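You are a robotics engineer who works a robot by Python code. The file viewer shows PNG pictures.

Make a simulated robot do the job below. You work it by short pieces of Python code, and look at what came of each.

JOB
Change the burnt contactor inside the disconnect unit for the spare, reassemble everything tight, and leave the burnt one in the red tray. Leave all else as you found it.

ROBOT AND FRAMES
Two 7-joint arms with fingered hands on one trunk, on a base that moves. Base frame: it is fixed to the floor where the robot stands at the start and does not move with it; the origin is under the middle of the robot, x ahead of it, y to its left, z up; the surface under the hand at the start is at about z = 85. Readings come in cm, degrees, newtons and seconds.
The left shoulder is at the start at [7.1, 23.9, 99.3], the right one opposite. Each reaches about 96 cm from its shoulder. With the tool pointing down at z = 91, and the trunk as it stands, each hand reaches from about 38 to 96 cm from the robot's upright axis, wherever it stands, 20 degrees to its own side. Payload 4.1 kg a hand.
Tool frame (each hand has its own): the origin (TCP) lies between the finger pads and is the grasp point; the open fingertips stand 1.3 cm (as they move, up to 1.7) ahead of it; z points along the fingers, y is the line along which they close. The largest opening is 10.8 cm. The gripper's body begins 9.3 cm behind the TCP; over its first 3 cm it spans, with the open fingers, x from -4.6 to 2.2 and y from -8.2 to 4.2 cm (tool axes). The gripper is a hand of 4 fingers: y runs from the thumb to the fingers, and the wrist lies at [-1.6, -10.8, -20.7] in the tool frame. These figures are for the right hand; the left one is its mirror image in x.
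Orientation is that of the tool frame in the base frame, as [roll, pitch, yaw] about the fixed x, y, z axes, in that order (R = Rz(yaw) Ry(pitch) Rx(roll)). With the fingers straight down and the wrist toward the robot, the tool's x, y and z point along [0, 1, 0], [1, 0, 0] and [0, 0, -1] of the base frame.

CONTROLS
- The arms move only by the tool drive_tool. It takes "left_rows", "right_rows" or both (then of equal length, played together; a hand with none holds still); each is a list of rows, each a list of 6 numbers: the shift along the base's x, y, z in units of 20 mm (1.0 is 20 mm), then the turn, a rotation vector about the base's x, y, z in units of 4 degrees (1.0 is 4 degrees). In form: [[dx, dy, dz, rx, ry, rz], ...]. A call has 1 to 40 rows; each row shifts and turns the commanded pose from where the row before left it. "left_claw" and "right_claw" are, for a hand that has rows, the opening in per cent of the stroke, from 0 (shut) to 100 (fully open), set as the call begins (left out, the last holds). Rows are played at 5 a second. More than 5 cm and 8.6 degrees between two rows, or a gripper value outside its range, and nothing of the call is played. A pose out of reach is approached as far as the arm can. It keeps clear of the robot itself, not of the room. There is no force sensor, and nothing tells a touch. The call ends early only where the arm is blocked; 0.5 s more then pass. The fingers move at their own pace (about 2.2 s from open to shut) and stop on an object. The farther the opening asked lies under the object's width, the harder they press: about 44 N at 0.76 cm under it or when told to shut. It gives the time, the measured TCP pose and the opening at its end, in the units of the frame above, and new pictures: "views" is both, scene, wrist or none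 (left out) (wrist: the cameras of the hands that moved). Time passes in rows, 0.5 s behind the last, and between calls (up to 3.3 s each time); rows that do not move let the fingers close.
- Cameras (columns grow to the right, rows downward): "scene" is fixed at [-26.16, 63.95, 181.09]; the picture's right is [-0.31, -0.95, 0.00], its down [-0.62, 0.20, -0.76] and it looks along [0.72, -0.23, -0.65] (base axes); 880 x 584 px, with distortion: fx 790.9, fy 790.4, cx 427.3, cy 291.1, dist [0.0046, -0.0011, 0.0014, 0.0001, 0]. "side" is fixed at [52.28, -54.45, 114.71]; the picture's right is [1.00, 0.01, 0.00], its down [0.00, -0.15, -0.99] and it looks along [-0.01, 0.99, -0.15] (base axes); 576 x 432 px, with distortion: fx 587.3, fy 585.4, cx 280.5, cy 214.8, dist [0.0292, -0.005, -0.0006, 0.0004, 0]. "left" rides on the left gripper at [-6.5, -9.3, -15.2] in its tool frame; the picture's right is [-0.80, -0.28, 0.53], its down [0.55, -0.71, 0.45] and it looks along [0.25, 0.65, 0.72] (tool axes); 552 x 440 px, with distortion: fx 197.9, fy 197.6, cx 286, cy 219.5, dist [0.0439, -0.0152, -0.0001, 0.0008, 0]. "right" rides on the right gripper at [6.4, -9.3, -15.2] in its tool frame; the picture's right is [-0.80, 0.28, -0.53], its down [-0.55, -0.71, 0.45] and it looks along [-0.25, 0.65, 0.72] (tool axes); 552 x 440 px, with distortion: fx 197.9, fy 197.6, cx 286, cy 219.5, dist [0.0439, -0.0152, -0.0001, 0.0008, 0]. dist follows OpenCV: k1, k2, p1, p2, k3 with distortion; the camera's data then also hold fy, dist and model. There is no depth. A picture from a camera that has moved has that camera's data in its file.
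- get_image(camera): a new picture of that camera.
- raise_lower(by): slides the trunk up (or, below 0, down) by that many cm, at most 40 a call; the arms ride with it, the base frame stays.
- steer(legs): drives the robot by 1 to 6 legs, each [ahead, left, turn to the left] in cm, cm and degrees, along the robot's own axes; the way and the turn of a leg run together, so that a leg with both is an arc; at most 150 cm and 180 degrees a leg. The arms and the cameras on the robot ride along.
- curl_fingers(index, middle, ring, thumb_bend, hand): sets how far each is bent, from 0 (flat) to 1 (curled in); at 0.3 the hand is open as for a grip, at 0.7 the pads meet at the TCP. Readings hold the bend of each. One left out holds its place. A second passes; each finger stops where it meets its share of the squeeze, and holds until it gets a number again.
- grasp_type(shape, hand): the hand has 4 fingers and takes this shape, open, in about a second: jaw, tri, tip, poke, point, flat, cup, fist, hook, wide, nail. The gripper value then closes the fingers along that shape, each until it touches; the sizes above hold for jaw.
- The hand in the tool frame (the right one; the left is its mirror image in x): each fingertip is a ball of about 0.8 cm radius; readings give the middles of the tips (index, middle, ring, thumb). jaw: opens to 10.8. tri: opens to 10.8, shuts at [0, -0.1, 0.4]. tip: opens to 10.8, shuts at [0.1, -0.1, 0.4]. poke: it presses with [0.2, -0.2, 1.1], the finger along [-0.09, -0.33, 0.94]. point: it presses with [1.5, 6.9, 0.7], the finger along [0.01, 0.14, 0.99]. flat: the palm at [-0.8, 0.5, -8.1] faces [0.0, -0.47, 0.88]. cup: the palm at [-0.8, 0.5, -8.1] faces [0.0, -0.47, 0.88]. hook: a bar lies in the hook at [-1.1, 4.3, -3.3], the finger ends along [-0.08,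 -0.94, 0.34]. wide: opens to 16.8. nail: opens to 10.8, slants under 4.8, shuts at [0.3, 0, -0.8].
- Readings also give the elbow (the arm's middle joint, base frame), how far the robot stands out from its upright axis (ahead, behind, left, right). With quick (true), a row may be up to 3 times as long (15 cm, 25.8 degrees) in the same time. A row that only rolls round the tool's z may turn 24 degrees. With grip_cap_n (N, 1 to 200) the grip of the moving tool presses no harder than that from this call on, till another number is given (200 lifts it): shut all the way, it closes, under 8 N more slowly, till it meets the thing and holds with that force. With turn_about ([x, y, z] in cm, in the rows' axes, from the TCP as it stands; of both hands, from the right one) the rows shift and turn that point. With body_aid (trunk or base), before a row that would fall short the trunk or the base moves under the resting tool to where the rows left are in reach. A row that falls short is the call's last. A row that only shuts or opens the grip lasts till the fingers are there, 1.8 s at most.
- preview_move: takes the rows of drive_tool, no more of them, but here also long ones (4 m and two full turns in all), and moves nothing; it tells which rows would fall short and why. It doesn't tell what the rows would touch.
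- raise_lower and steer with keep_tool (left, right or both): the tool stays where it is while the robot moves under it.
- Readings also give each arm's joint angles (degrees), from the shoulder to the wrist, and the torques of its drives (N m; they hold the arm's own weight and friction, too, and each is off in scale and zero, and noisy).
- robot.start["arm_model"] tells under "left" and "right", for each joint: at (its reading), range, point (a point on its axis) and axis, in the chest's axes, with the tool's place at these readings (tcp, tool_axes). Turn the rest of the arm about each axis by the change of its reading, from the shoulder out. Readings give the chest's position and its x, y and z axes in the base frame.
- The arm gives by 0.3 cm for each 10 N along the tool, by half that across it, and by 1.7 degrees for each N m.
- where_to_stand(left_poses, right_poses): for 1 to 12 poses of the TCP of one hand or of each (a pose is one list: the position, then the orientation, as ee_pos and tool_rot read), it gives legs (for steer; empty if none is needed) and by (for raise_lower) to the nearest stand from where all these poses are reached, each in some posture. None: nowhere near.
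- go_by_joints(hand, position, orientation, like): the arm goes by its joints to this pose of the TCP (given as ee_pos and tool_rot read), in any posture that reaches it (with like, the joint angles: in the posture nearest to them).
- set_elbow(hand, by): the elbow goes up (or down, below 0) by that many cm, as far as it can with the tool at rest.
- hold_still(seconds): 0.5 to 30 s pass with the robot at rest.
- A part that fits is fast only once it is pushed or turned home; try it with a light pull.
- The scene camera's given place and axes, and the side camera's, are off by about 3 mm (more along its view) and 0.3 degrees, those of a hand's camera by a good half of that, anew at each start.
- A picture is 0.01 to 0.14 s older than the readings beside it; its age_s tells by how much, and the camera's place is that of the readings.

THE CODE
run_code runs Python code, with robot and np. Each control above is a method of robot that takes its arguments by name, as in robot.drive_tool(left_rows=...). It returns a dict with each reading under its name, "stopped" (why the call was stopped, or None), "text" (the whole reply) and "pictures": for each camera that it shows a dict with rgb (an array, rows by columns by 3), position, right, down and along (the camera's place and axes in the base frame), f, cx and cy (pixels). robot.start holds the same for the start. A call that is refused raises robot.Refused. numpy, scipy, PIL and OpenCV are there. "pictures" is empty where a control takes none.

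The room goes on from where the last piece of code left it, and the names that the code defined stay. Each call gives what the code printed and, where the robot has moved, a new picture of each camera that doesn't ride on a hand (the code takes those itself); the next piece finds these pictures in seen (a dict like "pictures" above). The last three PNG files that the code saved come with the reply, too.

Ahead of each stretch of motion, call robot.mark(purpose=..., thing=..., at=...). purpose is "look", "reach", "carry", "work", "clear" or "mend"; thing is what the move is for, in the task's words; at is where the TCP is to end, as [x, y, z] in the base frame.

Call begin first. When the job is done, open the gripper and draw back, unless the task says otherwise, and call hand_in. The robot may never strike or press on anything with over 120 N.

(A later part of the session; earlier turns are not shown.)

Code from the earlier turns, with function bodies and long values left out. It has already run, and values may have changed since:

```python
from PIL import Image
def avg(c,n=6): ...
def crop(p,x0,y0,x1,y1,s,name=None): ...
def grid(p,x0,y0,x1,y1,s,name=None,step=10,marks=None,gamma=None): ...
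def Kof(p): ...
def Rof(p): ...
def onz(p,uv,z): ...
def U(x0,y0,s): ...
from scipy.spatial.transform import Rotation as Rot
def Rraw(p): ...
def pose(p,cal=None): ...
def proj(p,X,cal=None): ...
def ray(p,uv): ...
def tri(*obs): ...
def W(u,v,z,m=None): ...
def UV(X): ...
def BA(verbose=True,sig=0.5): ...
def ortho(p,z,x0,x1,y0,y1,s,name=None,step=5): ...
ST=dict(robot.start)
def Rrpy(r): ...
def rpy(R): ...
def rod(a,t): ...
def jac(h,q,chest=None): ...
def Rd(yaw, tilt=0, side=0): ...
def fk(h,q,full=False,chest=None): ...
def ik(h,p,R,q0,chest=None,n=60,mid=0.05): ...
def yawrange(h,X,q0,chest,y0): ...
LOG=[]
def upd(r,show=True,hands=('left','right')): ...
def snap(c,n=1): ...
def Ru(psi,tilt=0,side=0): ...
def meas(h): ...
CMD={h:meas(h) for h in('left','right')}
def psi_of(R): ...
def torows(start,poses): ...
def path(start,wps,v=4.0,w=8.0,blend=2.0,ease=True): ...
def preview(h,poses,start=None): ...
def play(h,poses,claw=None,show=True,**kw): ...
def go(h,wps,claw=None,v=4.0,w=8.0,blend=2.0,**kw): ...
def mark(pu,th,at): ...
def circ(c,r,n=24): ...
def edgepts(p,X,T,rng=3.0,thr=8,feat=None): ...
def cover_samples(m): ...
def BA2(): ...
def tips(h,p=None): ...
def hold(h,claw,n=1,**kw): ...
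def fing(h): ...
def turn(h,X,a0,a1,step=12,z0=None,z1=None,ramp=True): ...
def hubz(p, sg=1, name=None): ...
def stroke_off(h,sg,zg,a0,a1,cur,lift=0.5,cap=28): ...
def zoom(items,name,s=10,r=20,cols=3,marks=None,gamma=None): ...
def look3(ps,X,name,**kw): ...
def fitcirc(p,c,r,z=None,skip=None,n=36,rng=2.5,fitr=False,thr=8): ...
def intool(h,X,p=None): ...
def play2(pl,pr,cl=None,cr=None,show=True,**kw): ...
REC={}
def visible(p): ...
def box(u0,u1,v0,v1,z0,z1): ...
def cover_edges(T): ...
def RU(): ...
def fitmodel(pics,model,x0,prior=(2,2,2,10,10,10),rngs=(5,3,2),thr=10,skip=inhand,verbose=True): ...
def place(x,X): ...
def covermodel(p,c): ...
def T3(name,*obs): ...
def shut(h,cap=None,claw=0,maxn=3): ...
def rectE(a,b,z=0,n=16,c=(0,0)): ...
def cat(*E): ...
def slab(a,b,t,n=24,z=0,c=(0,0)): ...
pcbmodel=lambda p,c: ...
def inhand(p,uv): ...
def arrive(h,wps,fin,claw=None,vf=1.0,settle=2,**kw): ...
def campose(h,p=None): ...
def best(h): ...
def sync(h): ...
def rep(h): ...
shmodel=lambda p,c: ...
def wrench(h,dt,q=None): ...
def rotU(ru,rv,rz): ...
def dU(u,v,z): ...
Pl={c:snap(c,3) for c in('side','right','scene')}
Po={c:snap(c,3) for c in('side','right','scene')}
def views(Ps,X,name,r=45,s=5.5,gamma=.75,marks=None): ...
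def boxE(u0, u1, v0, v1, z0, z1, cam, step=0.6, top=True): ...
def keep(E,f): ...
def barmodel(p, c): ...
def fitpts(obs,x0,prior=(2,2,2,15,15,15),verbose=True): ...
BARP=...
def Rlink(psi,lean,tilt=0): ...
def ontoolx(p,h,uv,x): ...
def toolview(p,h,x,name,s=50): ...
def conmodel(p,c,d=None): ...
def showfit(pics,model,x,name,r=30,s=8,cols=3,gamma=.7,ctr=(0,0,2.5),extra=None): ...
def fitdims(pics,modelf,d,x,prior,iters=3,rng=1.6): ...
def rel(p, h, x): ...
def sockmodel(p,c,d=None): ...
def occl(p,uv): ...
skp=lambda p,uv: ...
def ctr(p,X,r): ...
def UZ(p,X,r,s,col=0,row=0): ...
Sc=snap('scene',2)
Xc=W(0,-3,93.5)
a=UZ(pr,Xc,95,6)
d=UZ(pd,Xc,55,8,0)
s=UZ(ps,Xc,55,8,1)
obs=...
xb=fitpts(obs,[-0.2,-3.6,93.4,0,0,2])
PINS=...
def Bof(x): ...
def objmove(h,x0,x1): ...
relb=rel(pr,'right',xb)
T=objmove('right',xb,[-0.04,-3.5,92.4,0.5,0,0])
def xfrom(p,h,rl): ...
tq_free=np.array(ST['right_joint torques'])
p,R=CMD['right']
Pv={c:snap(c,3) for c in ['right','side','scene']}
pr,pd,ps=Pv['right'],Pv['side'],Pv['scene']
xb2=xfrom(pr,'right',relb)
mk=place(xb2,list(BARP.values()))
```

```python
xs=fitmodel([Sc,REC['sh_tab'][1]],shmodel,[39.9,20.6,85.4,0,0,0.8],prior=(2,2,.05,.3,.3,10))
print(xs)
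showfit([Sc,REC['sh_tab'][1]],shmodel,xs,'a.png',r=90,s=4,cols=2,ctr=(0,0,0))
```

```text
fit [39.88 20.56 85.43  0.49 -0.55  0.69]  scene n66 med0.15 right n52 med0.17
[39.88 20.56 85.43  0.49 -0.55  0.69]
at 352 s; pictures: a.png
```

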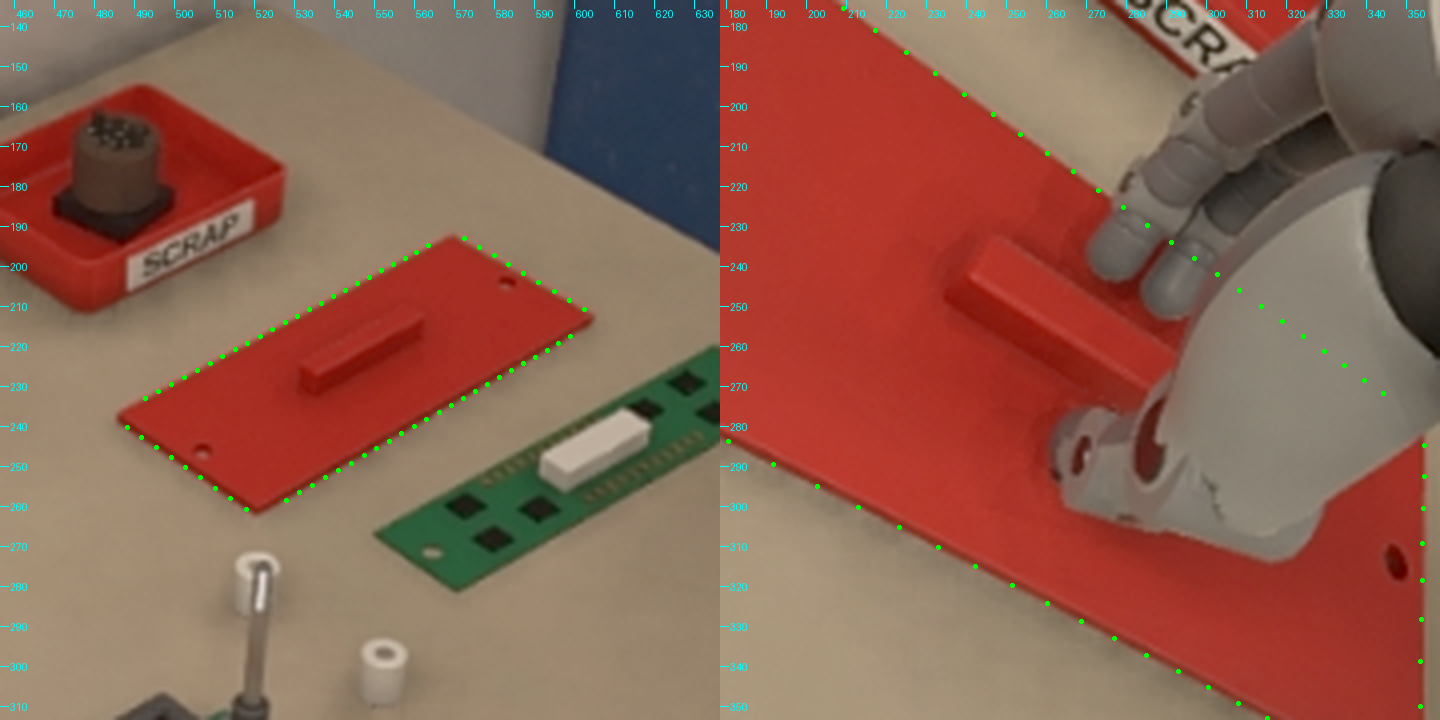

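```python
mark('clear','busbar',W(2.6,-3.2,103))
p,R=CMD['right']; g=UV(p)
play('right',[(p+dU(0,0,0.1),R)]*3,claw=28,show=False); fing('right')
REC['bar_back']=(best('right'),{c:snap(c,2) for c in ['right','side','scene']})
xs=np.array([39.88,20.56,85.4,0,0,0.7])
G=place(xs,[[0,0.2,1.56]])[0]; gg=UV(G)
wps=[(W(g[0],g[1],95.5),R,1.8),(W(g[0]+0.5,g[1],104),Ru(0),3.5),(W(18,3,104),Ru(0),4),(W(gg[0]-1.5,gg[1]-1.2,96),Ru(0.7),4),(W(gg[0],gg[1],89.3),Ru(0.7),2.2)]
poses=path(CMD['right'],wps,blend=2); 
for p_,R_ in poses: print(UV(p_).round(1), end=' ')
preview('right',poses)
look3(list(REC['bar_back'][1].values()),Xc,'b.png',r=70,s=4,gamma=.75,cols=3)
```

```text
tips [[1.01, 2.19, 0.37], [-0.86, 2.2, 0.39], [-2.7, -0.72, -6.6], [-0.17, -2.66, 0.32]] bend [0.6, 0.59, 0.99, 0.56] tq [20.09, 7.49, 8.92, -2.56, -0.36, 0.49, -0.16]
[ 2.6 -3.1 93. ] [ 2.6 -3.1 94.2] [ 2.7 -3.1 96.7] [ 2.9 -3.1 99.8] [  3.5  -2.9 102.6] [  5.7  -2.1 103.9] [  9.3  -0.6 104. ] [ 12.8   0.8 104. ] [ 16.2   2.3 103.9] [ 19.4   4.2 103.4] [ 22.4   6.5 102.3] [ 25.2   8.8 101.2] [ 28.   11.1 100.1] [30.8 13.4 99. ] [33.7 15.8 97.8] [36.4 18.  96.7] [38.2 19.5 95.2] [39.  20.  93.3] [39.4 20.4 91.2] [39.8 20.7 89.8] [39.9 20.8 89.3] every row is in reach
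right fingertips at the last pose, as now bent (base frame): [[92.3, 2.3, 89.2], [93.0, 0.5, 89.1], [91.0, -2.2, 96.1], [88.3, -0.6, 89.2]]
at 353 s; pictures: scene, side, b.png
```

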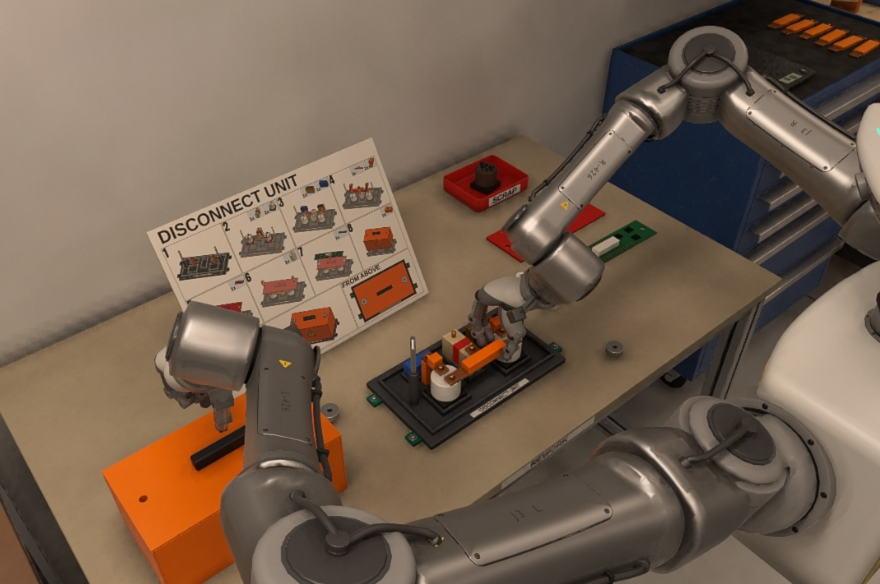

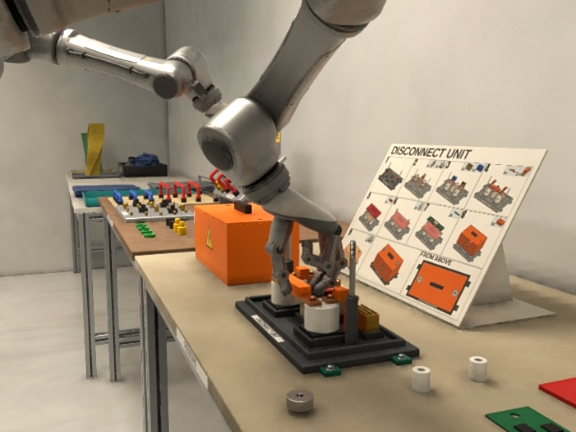

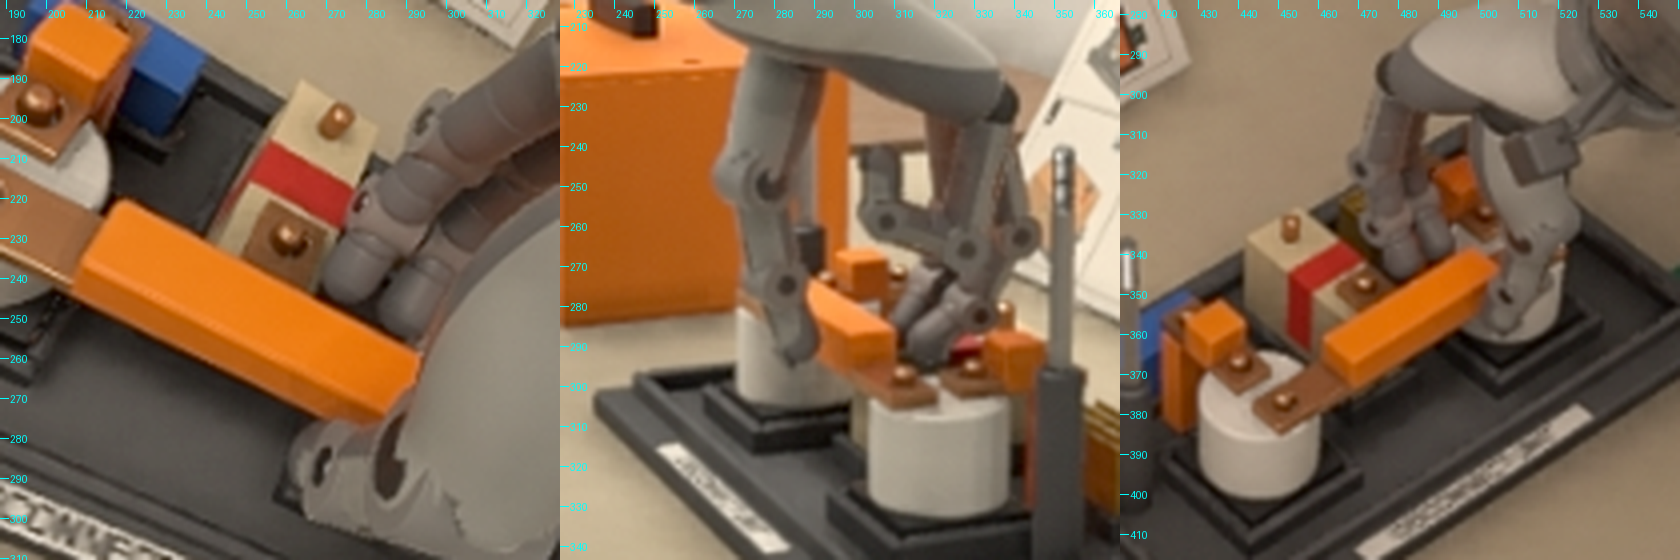

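```python
play('right',poses[:5],show=False) if False else None
mark('reach','red shield',G)
play('right',poses+[poses[-1]]*2)
Pw={c:snap(c,3) for c in ['right','side','scene']}
print(UV(campose('right',Pw['right'])[0]))
xs2=fitmodel([Pw['right']],shmodel,xs,prior=(2,2,.03,.1,.1,10))
print(type(Pl),list(Pl.keys())[:5],type(Po),list(Po.keys())[:5])
zoom([(P_['scene'],proj(P_['scene'],W(0,0,91))[0]) for P_ in (Pw,Po)],'a.png',r=75,s=5,cols=2,gamma=.75)
zoom([(P_['side'],proj(P_['side'],W(0,0,91))[0]) for P_ in (Pw,Po)],'b.png',r=60,s=6,cols=2,gamma=.75)
```

```text
right t 358.2 uv [39.88 20.8  89.64] psi 0.9 err [0.   0.04 0.34] rerr [0.15 0.09 0.16] w 3.22 q [  85.   59. -102.   67.  -92.   34. -146.]
[39.87 20.85 89.62]
fit [39.84 20.74 85.49 -0.02 -0.04  0.85]  right n52 med0.08
<class 'dict'> ['side', 'right', 'scene'] <class 'dict'> ['side', 'right', 'scene']
at 358 s; pictures: scene, side, a.png, b.png
```

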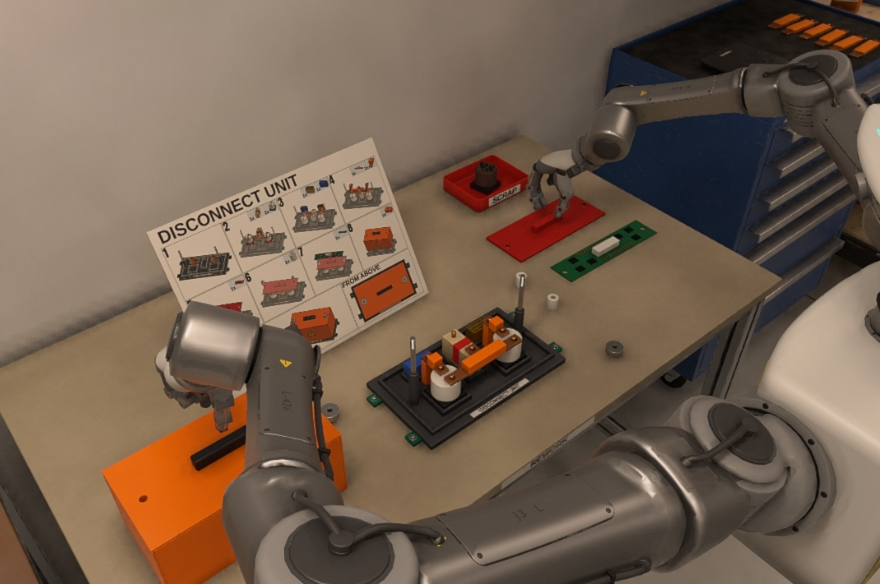

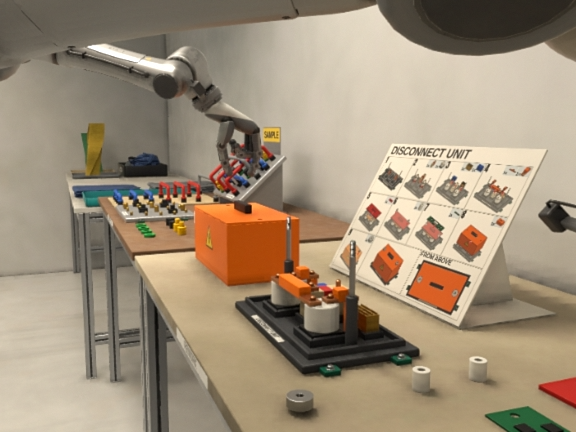

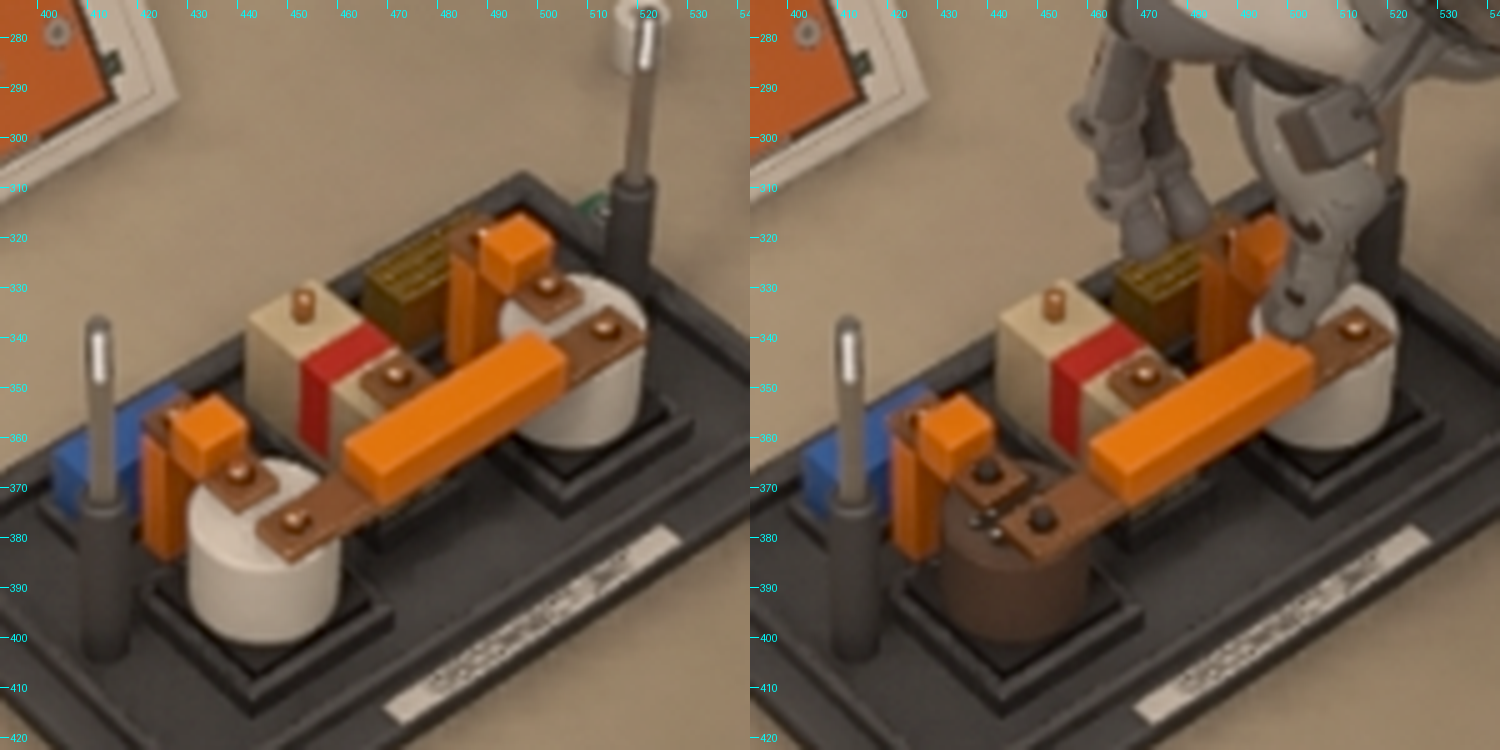

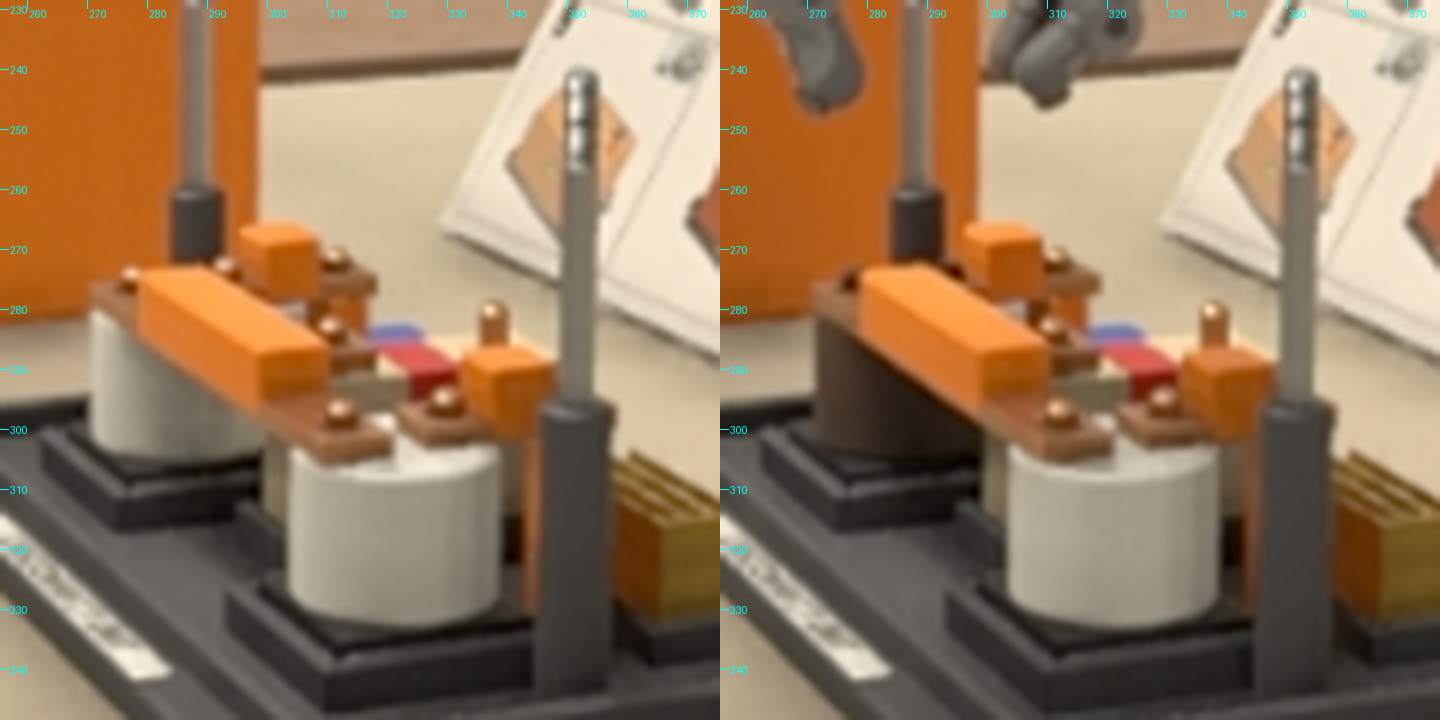

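```python
p,R=CMD['right']
go('right',[(p+dU(-0.03,0.06,-2.62),R)],v=1.0,blend=0)
print(UV(campose('right')[0]), UV(meas('right')[0]))
```

```text
right t 359.2 uv [39.78 20.7  86.96] psi 0.9 err [-0.07 -0.12  0.28] rerr [0.09 0.1  0.24] w 3.22 q [  82.   57. -102.   66.  -94.   32. -145.]
[39.77 20.67 87.07] [39.79 20.72 86.84]
at 359 s; pictures: scene, side
```

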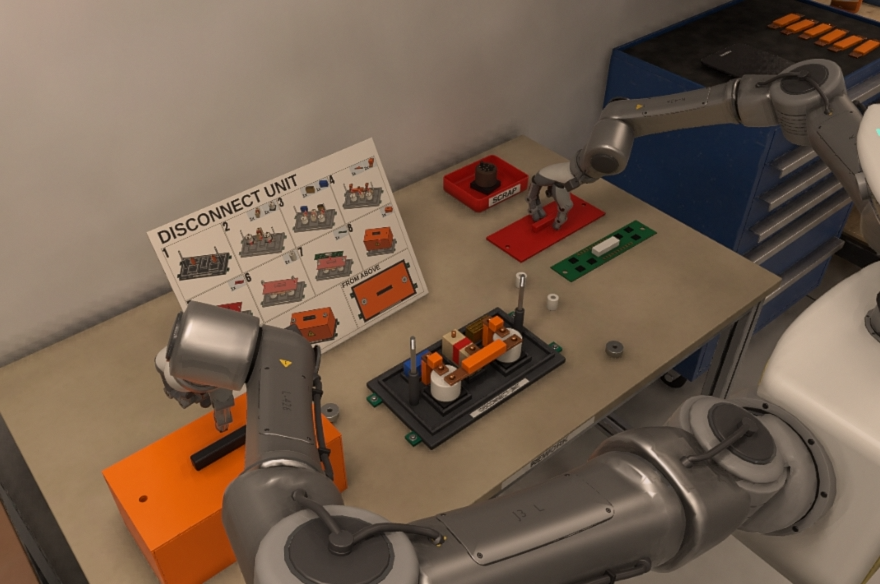

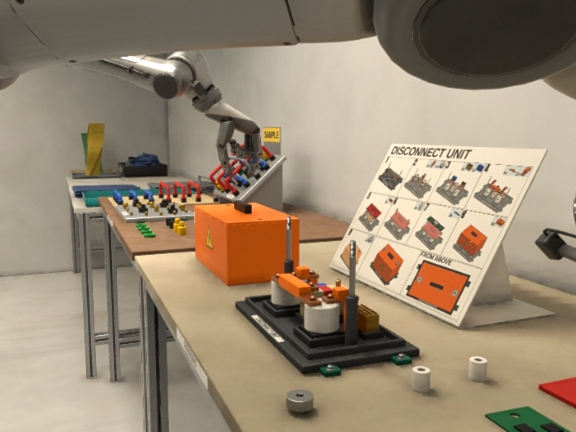

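```python
def grip(h,cap,d=(0,0,0),maxn=3):
    p,R=CMD[h]; p2=p+dU(*d)
    play(h,[(p2,R)]*3,claw=0,grip_cap_n=cap,show=False)
    for i in range(maxn):
        if ST[h+'_bend'][2]>=0.985: break
        hold(h,None,n=1,show=False)
    rep(h); fing(h)
grip('right',28,(0.05,0.1,0))
pr=snap('right',3)
xs2=fitmodel([pr],shmodel,xs,prior=(2,2,.1,1,1,10)); print(rel(pr,'right',xs2)[0], UV(campose('right',pr)[0]))
showfit([pr],shmodel,xs2,'a.png',r=130,s=4,cols=1,ctr=(0,0,0))
```

```text
right t 361.3 uv [39.81 20.88 86.99] psi 0.8 err [-0.08 -0.04  0.31] rerr [0.11 0.01 0.06] w 0.48 q [  82.   57. -102.   66.  -94.   32. -145.]
 tips [[1.46, 0.81, 0.41], [-1.22, 1.11, 0.4], [-2.65, -0.73, -6.87], [-0.04, -1.39, 0.34]] bend [0.69, 0.68, 1.0, 0.66] tq [24.52, 8.27, 9.22, -3.74, 0.35, -0.4, -0.14]
fit [39.71 20.65 85.62 -0.01 -0.06  8.75]  right n50 med0.05
[ 0.13 -0.23  1.42] [39.84 20.88 87.04]
at 361 s; pictures: scene, side, a.png
```

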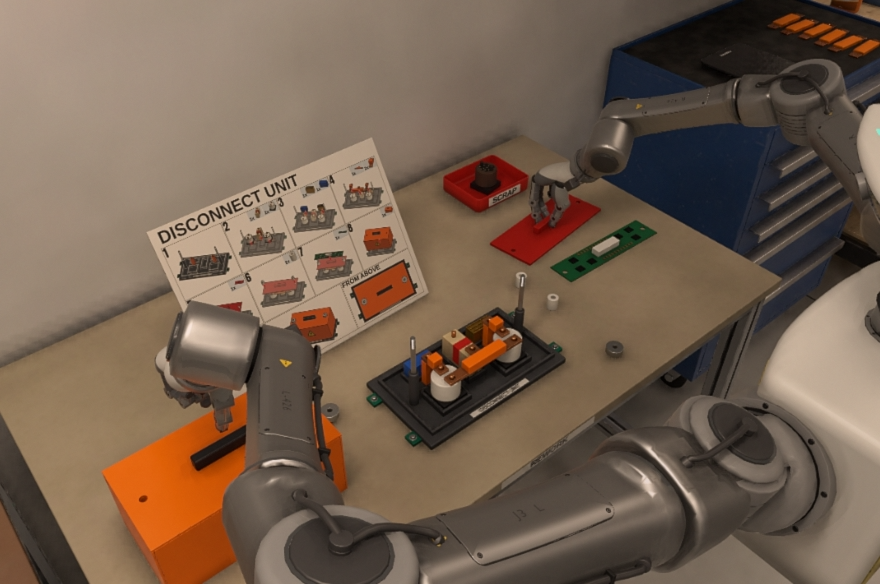

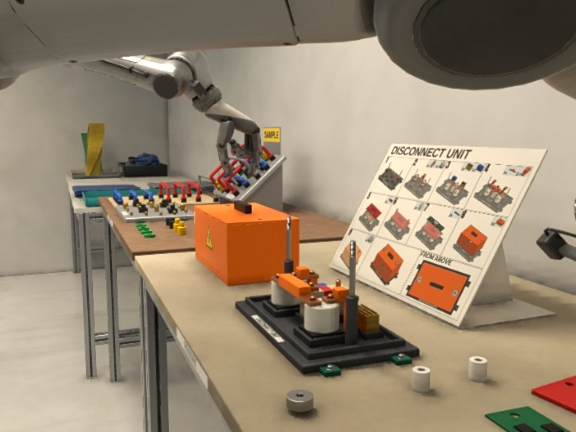

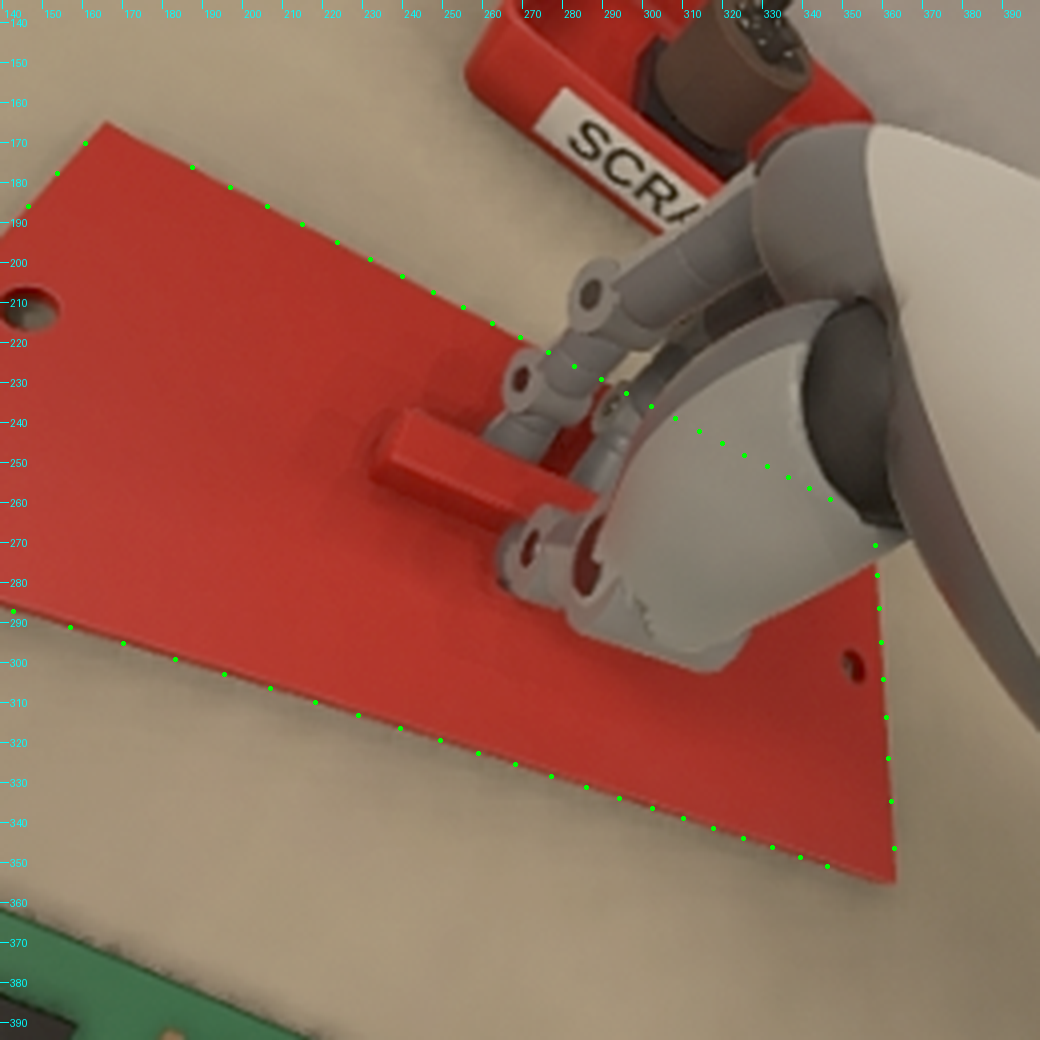

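```python
mark('carry','red shield',W(0,0.2,95.15))
p,R=CMD['right']; g=UV(p)
wps=[(W(g[0],g[1],90),R,1.5),(W(33,12,101),Ru(-2),3.5),(W(22,3,105.5),Ru(-5),3.5),(W(3,0.3,105.5),Ru(-8),3.2),(W(0.1,0.2,105),Ru(-8),1.8),(W(0.1,0.2,103.3),Ru(-8),1.0)]
poses=path(CMD['right'],wps,blend=2)
for p_,R_ in poses: print(UV(p_).round(1), end=' ')
ok=arrive('right',wps,None,settle=2,blend=2)
fing('right')
Pv={c:snap(c,3) for c in ['right','side','scene']}
pr,pd,ps=Pv['right'],Pv['side'],Pv['scene']
print(UV(campose('right',pr)[0]))
x1=fitmodel([pr],shmodel,[0,0,101.8,0,0,0],rngs=(9,5,3,2))
x2=fitmodel([pr,pd,ps],shmodel,x1)
showfit([pr,pd,ps],shmodel,x2,'a.png',r=140,s=2,cols=3,ctr=(0,0,0))
```

```text
[39.9 20.9 87.1] [39.9 20.9 88.1] [39.7 20.7 89.7] [38.8 19.5 91.7] [37.4 17.6 94. ] [35.9 15.8 96.3] [34.4 13.8 98.8] [ 32.7  11.9 100.7] [ 30.4   9.9 102.1] [ 27.9   7.9 103.1] [ 25.4   5.8 104.1] [ 22.9   3.9 105. ] [ 20.    2.8 105.5] [ 17.    2.3 105.5] [ 13.8   1.8 105.5] [ 10.8   1.4 105.5] [  7.7   1.  105.5] [  4.7   0.6 105.5] [  2.3   0.3 105.3] [  0.8   0.2 105. ] [  0.1   0.2 104.2] [  0.1   0.2 103.6] [  0.1   0.2 103.3] right t 366.7 uv [ -0.01   0.28 103.66] psi -7.9 err [-0.11  0.08  0.36] rerr [ 0.43 -0.14  0.13] w 0.71 q [ 115.   27.  -96.   94. -103.   74.  -77.]
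 tips [[0.22, 1.13, 0.37], [-1.18, 0.91, 0.23], [-2.71, -0.47, -7.04], [0.0, -1.24, 0.28]] bend [0.66, 0.7, 1.0, 0.66] tq [21.21, 9.07, 9.03, -4.58, -0.56, 0.51, -0.19]
[ -0.06   0.29 103.66]
fit [  0.36   0.56 102.5   12.49  -2.94   1.19]  right n15 med0.24
fit [  0.25   0.65 102.63  12.39  -3.13   2.4 ]  right n15 med0.80 side n29 med0.45 scene n17 med0.40
at 367 s; pictures: scene, side, a.png
```

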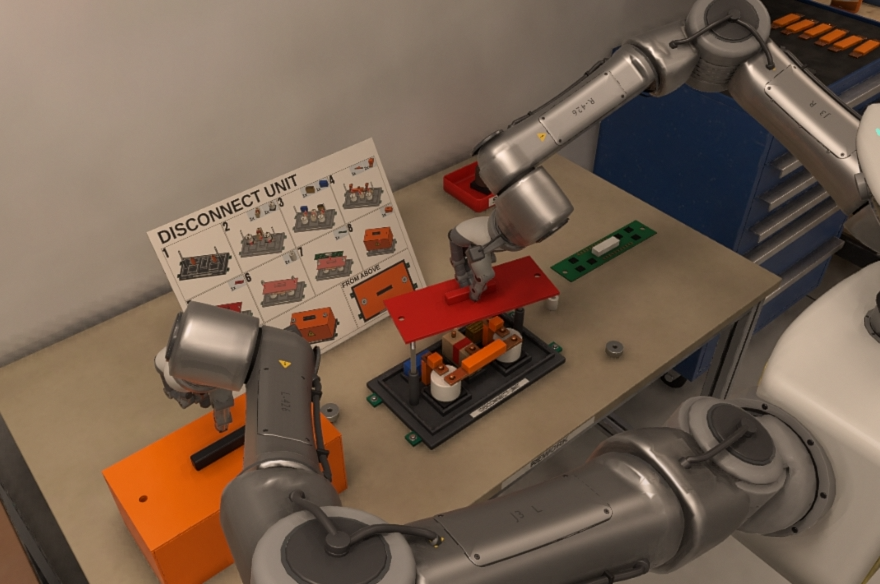

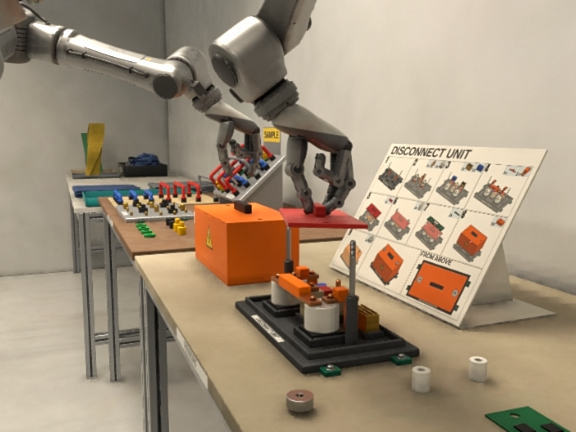

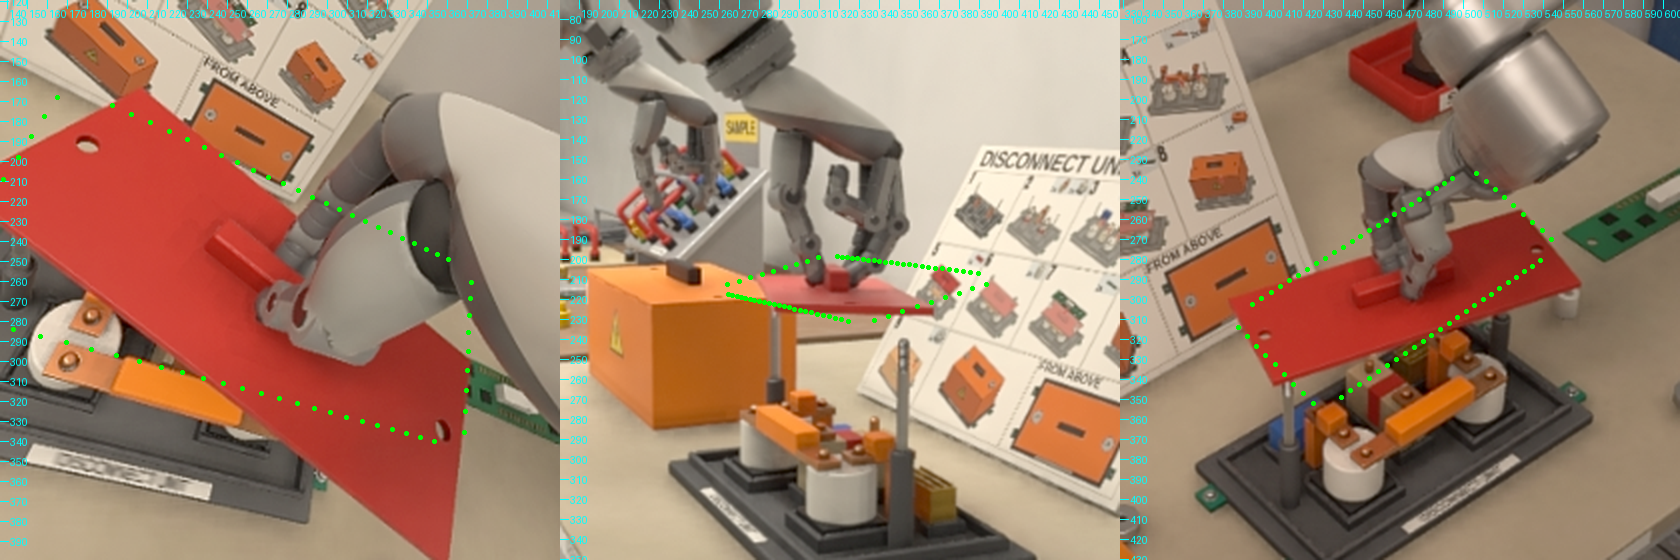

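```python
x1=fitmodel([pr,ps],shmodel,[0,0,102.1,0,0,-17],rngs=(9,5,3,2))
x2=fitmodel([pr,pd,ps],shmodel,x1)
showfit([pr,pd,ps],shmodel,x2,'a.png',r=140,s=2,cols=3,ctr=(0,0,0))
for L in LOG:
    if 'right_fingertips' in L and L['right_grip_width']<2.2 and L['time_s']>150:
        F=np.array(L['right_fingertips'])
        print(L['time_s'],UV(L['right_ee_pos']).round(1),L['right_grip_width'],F[0].round(2),F[1].round(2),F[3].round(2),L['right_bend'])
```

```text
fit [  0.05   0.13 102.21  -2.64  -3.4  -18.67]  right n50 med0.18 scene n57 med0.62
fit [  0.06   0.07 102.08  -2.    -3.04 -17.68]  right n36 med1.26 side n57 med0.12 scene n58 med0.31
177.2 [ 0.1  0.1 97.7] 1.86 [0.9  1.25 0.45] [-0.98  1.29  0.39] [-0.03 -1.71  0.2 ] [0.66, 0.66, 0.97, 0.61]
177.9 [-0.1  0.3 97.7] 1.57 [0.83 1.22 0.35] [-0.86  1.16  0.43] [-0.03 -1.71  0.2 ] [0.67, 0.67, 1.0, 0.62]
179.4 [ 0.2  0.3 99.6] 1.47 [0.91 1.23 0.37] [-0.86  1.16  0.43] [-0.03 -1.71  0.2 ] [0.67, 0.67, 1.0, 0.61]
184.4 [43.3  8.1 87.7] 1.39 [0.91 1.23 0.37] [-0.86  1.16  0.43] [-0.03 -1.71  0.2 ] [0.67, 0.67, 1.0, 0.62]
186.3 [43.2  8.1 86.6] 1.39 [0.91 1.23 0.37] [-0.86  1.16  0.43] [-0.03 -1.71  0.2 ] [0.67, 0.67, 1.0, 0.62]
195.7 [10.8  0.1 95.6] 0.91 [0.85 0.57 0.3 ] [-0.94  1.32  0.37] [-0.04 -1.44  0.26] [0.71, 0.66, 0.98, 0.65]
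196.4 [10.8  0.2 95.6] 1.06 [0.85 0.57 0.3 ] [-0.97  1.28  0.48] [-0.03 -1.6   0.31] [0.71, 0.66, 1.0, 0.64]
198.5 [ 10.7  -0.  103.9] 0.91 [0.93 0.59 0.51] [-0.86  1.15  0.37] [-0.03 -1.6   0.31] [0.7, 0.67, 1.0, 0.64]
201.2 [22.8  3.1 87.8] 1.02 [0.79 0.6  0.28] [-0.86  1.15  0.37] [-0.03 -1.6   0.31] [0.71, 0.67, 1.0, 0.64]
202.1 [22.3  3.  87. ] 1.03 [0.83 0.65 0.35] [-0.86  1.15  0.37] [ 0.   -1.54  0.22] [0.71, 0.67, 1.0, 0.63]
202.8 [22.5  3.  86.8] 0.97 [0.83 0.65 0.35] [-0.86  1.15  0.37] [-0.02 -1.43  0.3 ] [0.71, 0.67, 1.0, 0.64]
212.1 [-11.3   0.1  95.4] 1.01 [0.99 0.88 0.5 ] [-0.98  1.21  0.44] [ 0.06 -1.66  0.32] [0.68, 0.67, 1.0, 0.63]
218.0 [22.3 11.  87.7] 1.01 [1.   0.82 0.5 ] [-0.88  1.17  0.45] [ 0.06 -1.66  0.32] [0.69, 0.67, 1.0, 0.63]
218.9 [22.5 11.1 86.8] 1.01 [1.03 0.74 0.4 ] [-0.88  1.17  0.45] [ 0.06 -1.66  0.32] [0.69, 0.67, 1.0, 0.63]
226.9 [ 0.1  0.2 95.3] 0.65 [0.82 1.17 0.42] [-0.97  0.93  0.42] [ 0.01 -1.35  0.28] [0.68, 0.68, 0.99, 0.66]
228.6 [ 0.1  0.5 99.5] 0.58 [0.96 0.99 0.38] [-0.6   0.97  0.37] [-0.03 -1.37  0.29] [0.68, 0.67, 1.0, 0.66]
229.9 [ -0.    0.1 100.5] 0.55 [0.96 0.99 0.38] [-0.49  1.05  0.43] [-0.03 -1.37  0.29] [0.68, 0.68, 1.0, 0.66]
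236.2 [39.9 20.7 88.1] 0.56 [1.05 1.03 0.45] [-0.82  1.09  0.47] [-0.03 -1.37  0.29] [0.68, 0.68, 1.0, 0.66]
237.3 [39.9 20.9 87. ] 0.56 [1.05 1.03 0.45] [-0.82  1.09  0.47] [-0.03 -1.37  0.29] [0.68, 0.68, 1.0, 0.66]
247.5 [ 2.9 -3.4 92.6] 0.83 [1.77 1.22 0.4 ] [-1.13  1.15  0.29] [ 0.01 -1.53  0.27] [0.64, 0.68, 1.0, 0.65]
248.8 [ 2.9 -3.2 93.1] 0.98 [0.8 1.4 0.5] [-1.29  1.19  0.28] [ 0.05 -1.47  0.32] [0.65, 0.68, 1.0, 0.65]
250.5 [ 2.8 -3.3 95.5] 0.99 [0.8 1.4 0.5] [-1.29  1.19  0.28] [ 0.05 -1.47  0.32] [0.64, 0.68, 1.0, 0.65]
255.4 [50.8 -2.6 87.6] 0.91 [1.11 1.3  0.56] [-0.83  1.39  0.4 ] [ 0.05 -1.47  0.32] [0.66, 0.66, 1.0, 0.65]
256.7 [50.9 -2.4 86.7] 0.96 [0.8  1.33 0.51] [-0.69  1.24  0.45] [ 0.05 -1.47  0.32] [0.66, 0.66, 1.0, 0.65]
342.8 [49.7 -2.3 86.5] 1.26 [0.92 1.17 0.51] [-0.9   1.12  0.41] [-0.15 -2.13  0.38] [0.66, 0.66, 0.95, 0.62]
343.5 [49.7 -2.3 86.5] 1.01 [0.94 1.12 0.48] [-1.03  1.16  0.39] [-0.07 -1.71  0.37] [0.67, 0.67, 0.99, 0.64]
349.9 [ 2.2 -3.4 95.1] 0.96 [0.98 1.16 0.4 ] [-0.94  1.11  0.47] [-0.07 -1.71  0.37] [0.67, 0.67, 1.0, 0.64]
351.0 [ 2.6 -3.1 94.1] 0.93 [0.98 1.16 0.4 ] [-0.94  1.11  0.47] [-0.07 -1.71  0.37] [0.67, 0.67, 1.0, 0.64]
352.3 [ 2.6 -3.2 92.7] 0.93 [0.98 1.16 0.4 ] [-0.91  1.15  0.38] [-0.07 -1.71  0.37] [0.67, 0.67, 1.0, 0.64]
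360.4 [39.8 20.9 87. ] 0.74 [1.06 1.03 0.54] [-0.93  1.09  0.41] [-0.06 -1.47  0.41] [0.67, 0.68, 0.95, 0.66]
361.3 [39.8 20.9 87. ] 0.48 [1.46 0.81 0.41] [-1.22  1.11  0.4 ] [-0.04 -1.39  0.34] [0.69, 0.68, 1.0, 0.66]
366.7 [  0.    0.3 103.7] 0.71 [0.22 1.13 0.37] [-1.18  0.91  0.23] [ 0.   -1.24  0.28] [0.66, 0.7, 1.0, 0.66]
at 367 s; pictures: a.png
```

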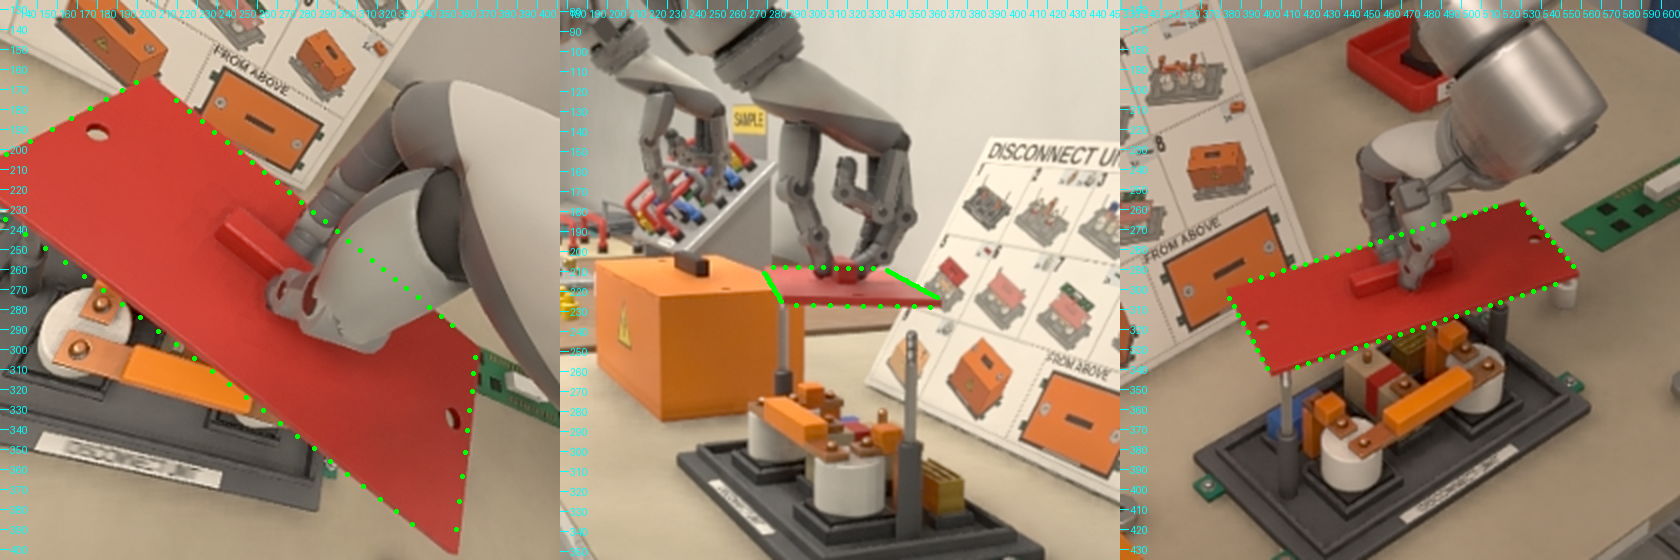

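```python
for i in range(4):
    r=robot.get_image(camera='right'); p=dict(r['pictures']['right']); p['cam']='right'
    for h in('left','right'):
        src=r if h+'_ee_pos' in r else ST
        p['T'+h]=(np.array(src[h+'_ee_pos']),Rrpy(src[h+'_tool_rot'])); p['F'+h]=np.array(src[h+'_fingertips'])
    x=fitmodel([p],shmodel,x2,rngs=(6,3,2),verbose=False)
    print(r.get('time_s'),p.get('age_s'),x.round(2),p['Fright'][[0,1,3]].round(2).tolist())
print(r['text'])
```

```text
None 0.023 [  0.06   0.12 102.25  -2.5   -3.39 -18.62] [[0.22, 1.13, 0.37], [-1.18, 0.91, 0.23], [0.0, -1.24, 0.28]]
None 0.023 [  0.06   0.12 102.25  -2.48  -3.37 -18.61] [[0.22, 1.13, 0.37], [-1.18, 0.91, 0.23], [0.0, -1.24, 0.28]]
None 0.023 [  0.06   0.12 102.25  -2.49  -3.37 -18.61] [[0.22, 1.13, 0.37], [-1.18, 0.91, 0.23], [0.0, -1.24, 0.28]]
None 0.023 [  0.06   0.12 102.25  -2.5   -3.38 -18.62] [[0.22, 1.13, 0.37], [-1.18, 0.91, 0.23], [0.0, -1.24, 0.28]]
taken
at 367 s; pictures: none, as the robot has not moved
```

```python
p,R=CMD['right']
poses=path(CMD['right'],[(p,Ru(1))],w=2.5,blend=1.5)
play('right',poses+[poses[-1]]*2,grip_cap_n=19); fing('right')
def P3(n=3,h='right'): return {c:snap(c,n) for c in [h,'side','scene']}
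Pv=P3(); pr,pd,ps=Pv['right'],Pv['side'],Pv['scene']
best_=None
for yaw in (-10,-3,4):
    x1=fitmodel([pr,ps],shmodel,[0,0,102.1,-2,-2,yaw],rngs=(9,5,3,2))
print([P_['age_s'] for P_ in (pr,pd,ps)])
Image.fromarray(pr['rgb']).save('r.png')
```

```text
right t 368.8 uv [ -0.08   0.2  103.62] psi 1.0 err [-0.18 -0.    0.32] rerr [ 0.17  0.03 -0.  ] w 0.66 q [ 114.   30.  -95.   96. -104.   69.  -85.]
 tips [[0.88, 1.05, 0.59], [-0.86, 1.09, 0.41], [-2.71, -0.47, -7.04], [0.0, -1.24, 0.28]] bend [0.67, 0.67, 1.0, 0.66] tq [21.28, 8.62, 9.58, -4.42, -0.5, 0.35, -0.15]
fit [ -0.31   0.05 102.07  -2.19  -0.37   3.2 ]  right n41 med0.42 scene n58 med0.49
fit [ -0.33   0.06 102.08  -1.26  -0.44   3.99]  right n47 med0.15 scene n57 med0.59
fit [ -0.33   0.06 102.08  -1.26  -0.44   3.99]  right n47 med0.16 scene n57 med0.59
[0.035, 0.043, 0.049]
at 369 s; pictures: scene, side, r.png
```

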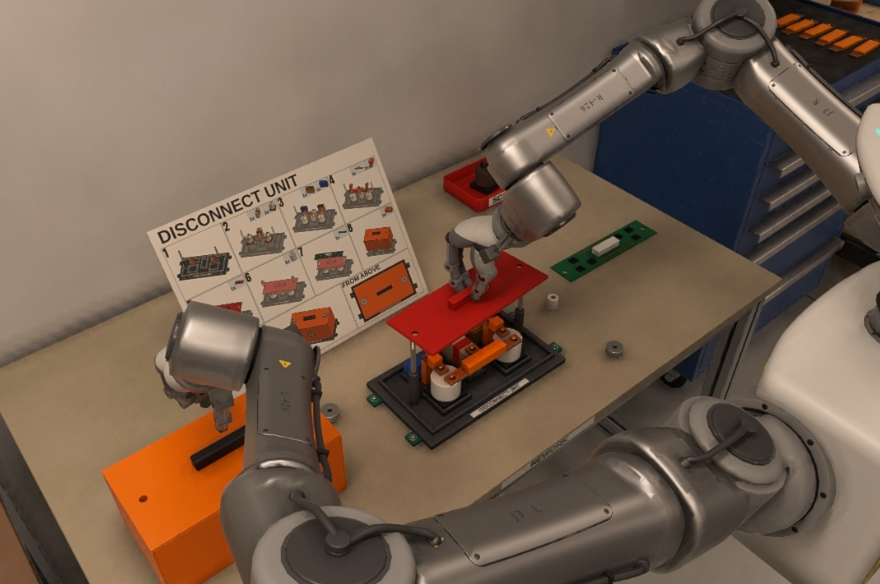

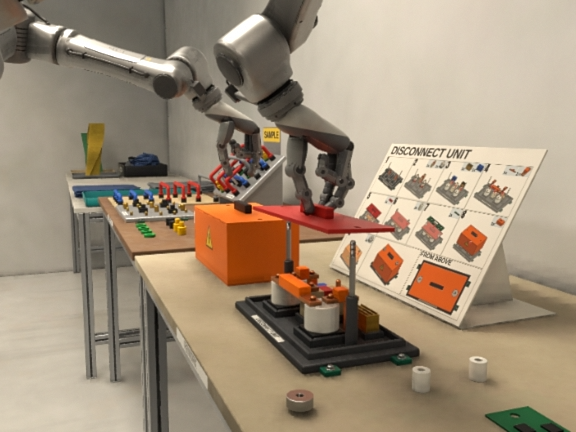

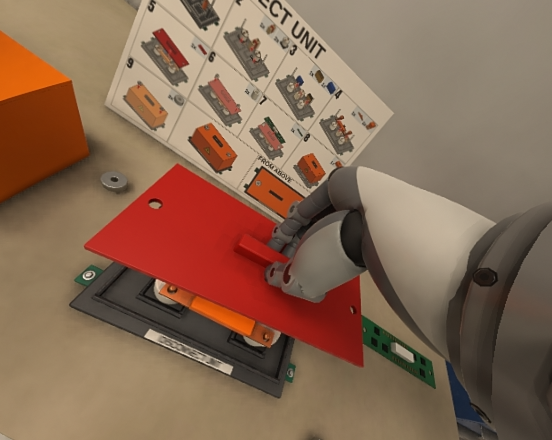

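```python
x2=fitmodel([pr,pd,ps],shmodel,x1)
for P_ in (pr,pd,ps): fitmodel([P_],shmodel,x2,prior=(.3,.3,.3,2,2,2))
def holeview(pics,x,name,zt=100.38,r=16,s=14):
    H=place(x,[[-11.22,0,0],[11.22,0,0]]); S=np.array([W(-11.22,0,zt),W(11.22,0,zt)])
    items=[(p,proj(p,(H[i]+S[i])/2)[0]) for i in (0,1) for p in pics]
    zoom(items,name,s=s,r=r,cols=len(pics),marks=np.vstack([H,S]),gamma=.75)
    print('holes',[UV(h).round(2) for h in H])
holeview([pr,pd,ps],x2,'a.png')
```

```text
fit [ -0.32   0.09 101.97  -1.85   0.16   4.09]  right n41 med0.28 side n60 med0.31 scene n58 med0.74
fit [ -0.22   0.01 102.29  -2.83  -0.21   4.15]  right n49 med0.07
fit [ -0.16   0.02 101.96  -2.23   0.19   5.04]  side n60 med0.15
fit [ -0.9   -0.62 102.86  -3.55   0.27   3.19]  scene n56 med0.28
holes [array([-11.51,  -0.71, 102.01]), array([ 10.88,   0.89, 101.92])]
at 369 s; pictures: a.png
```

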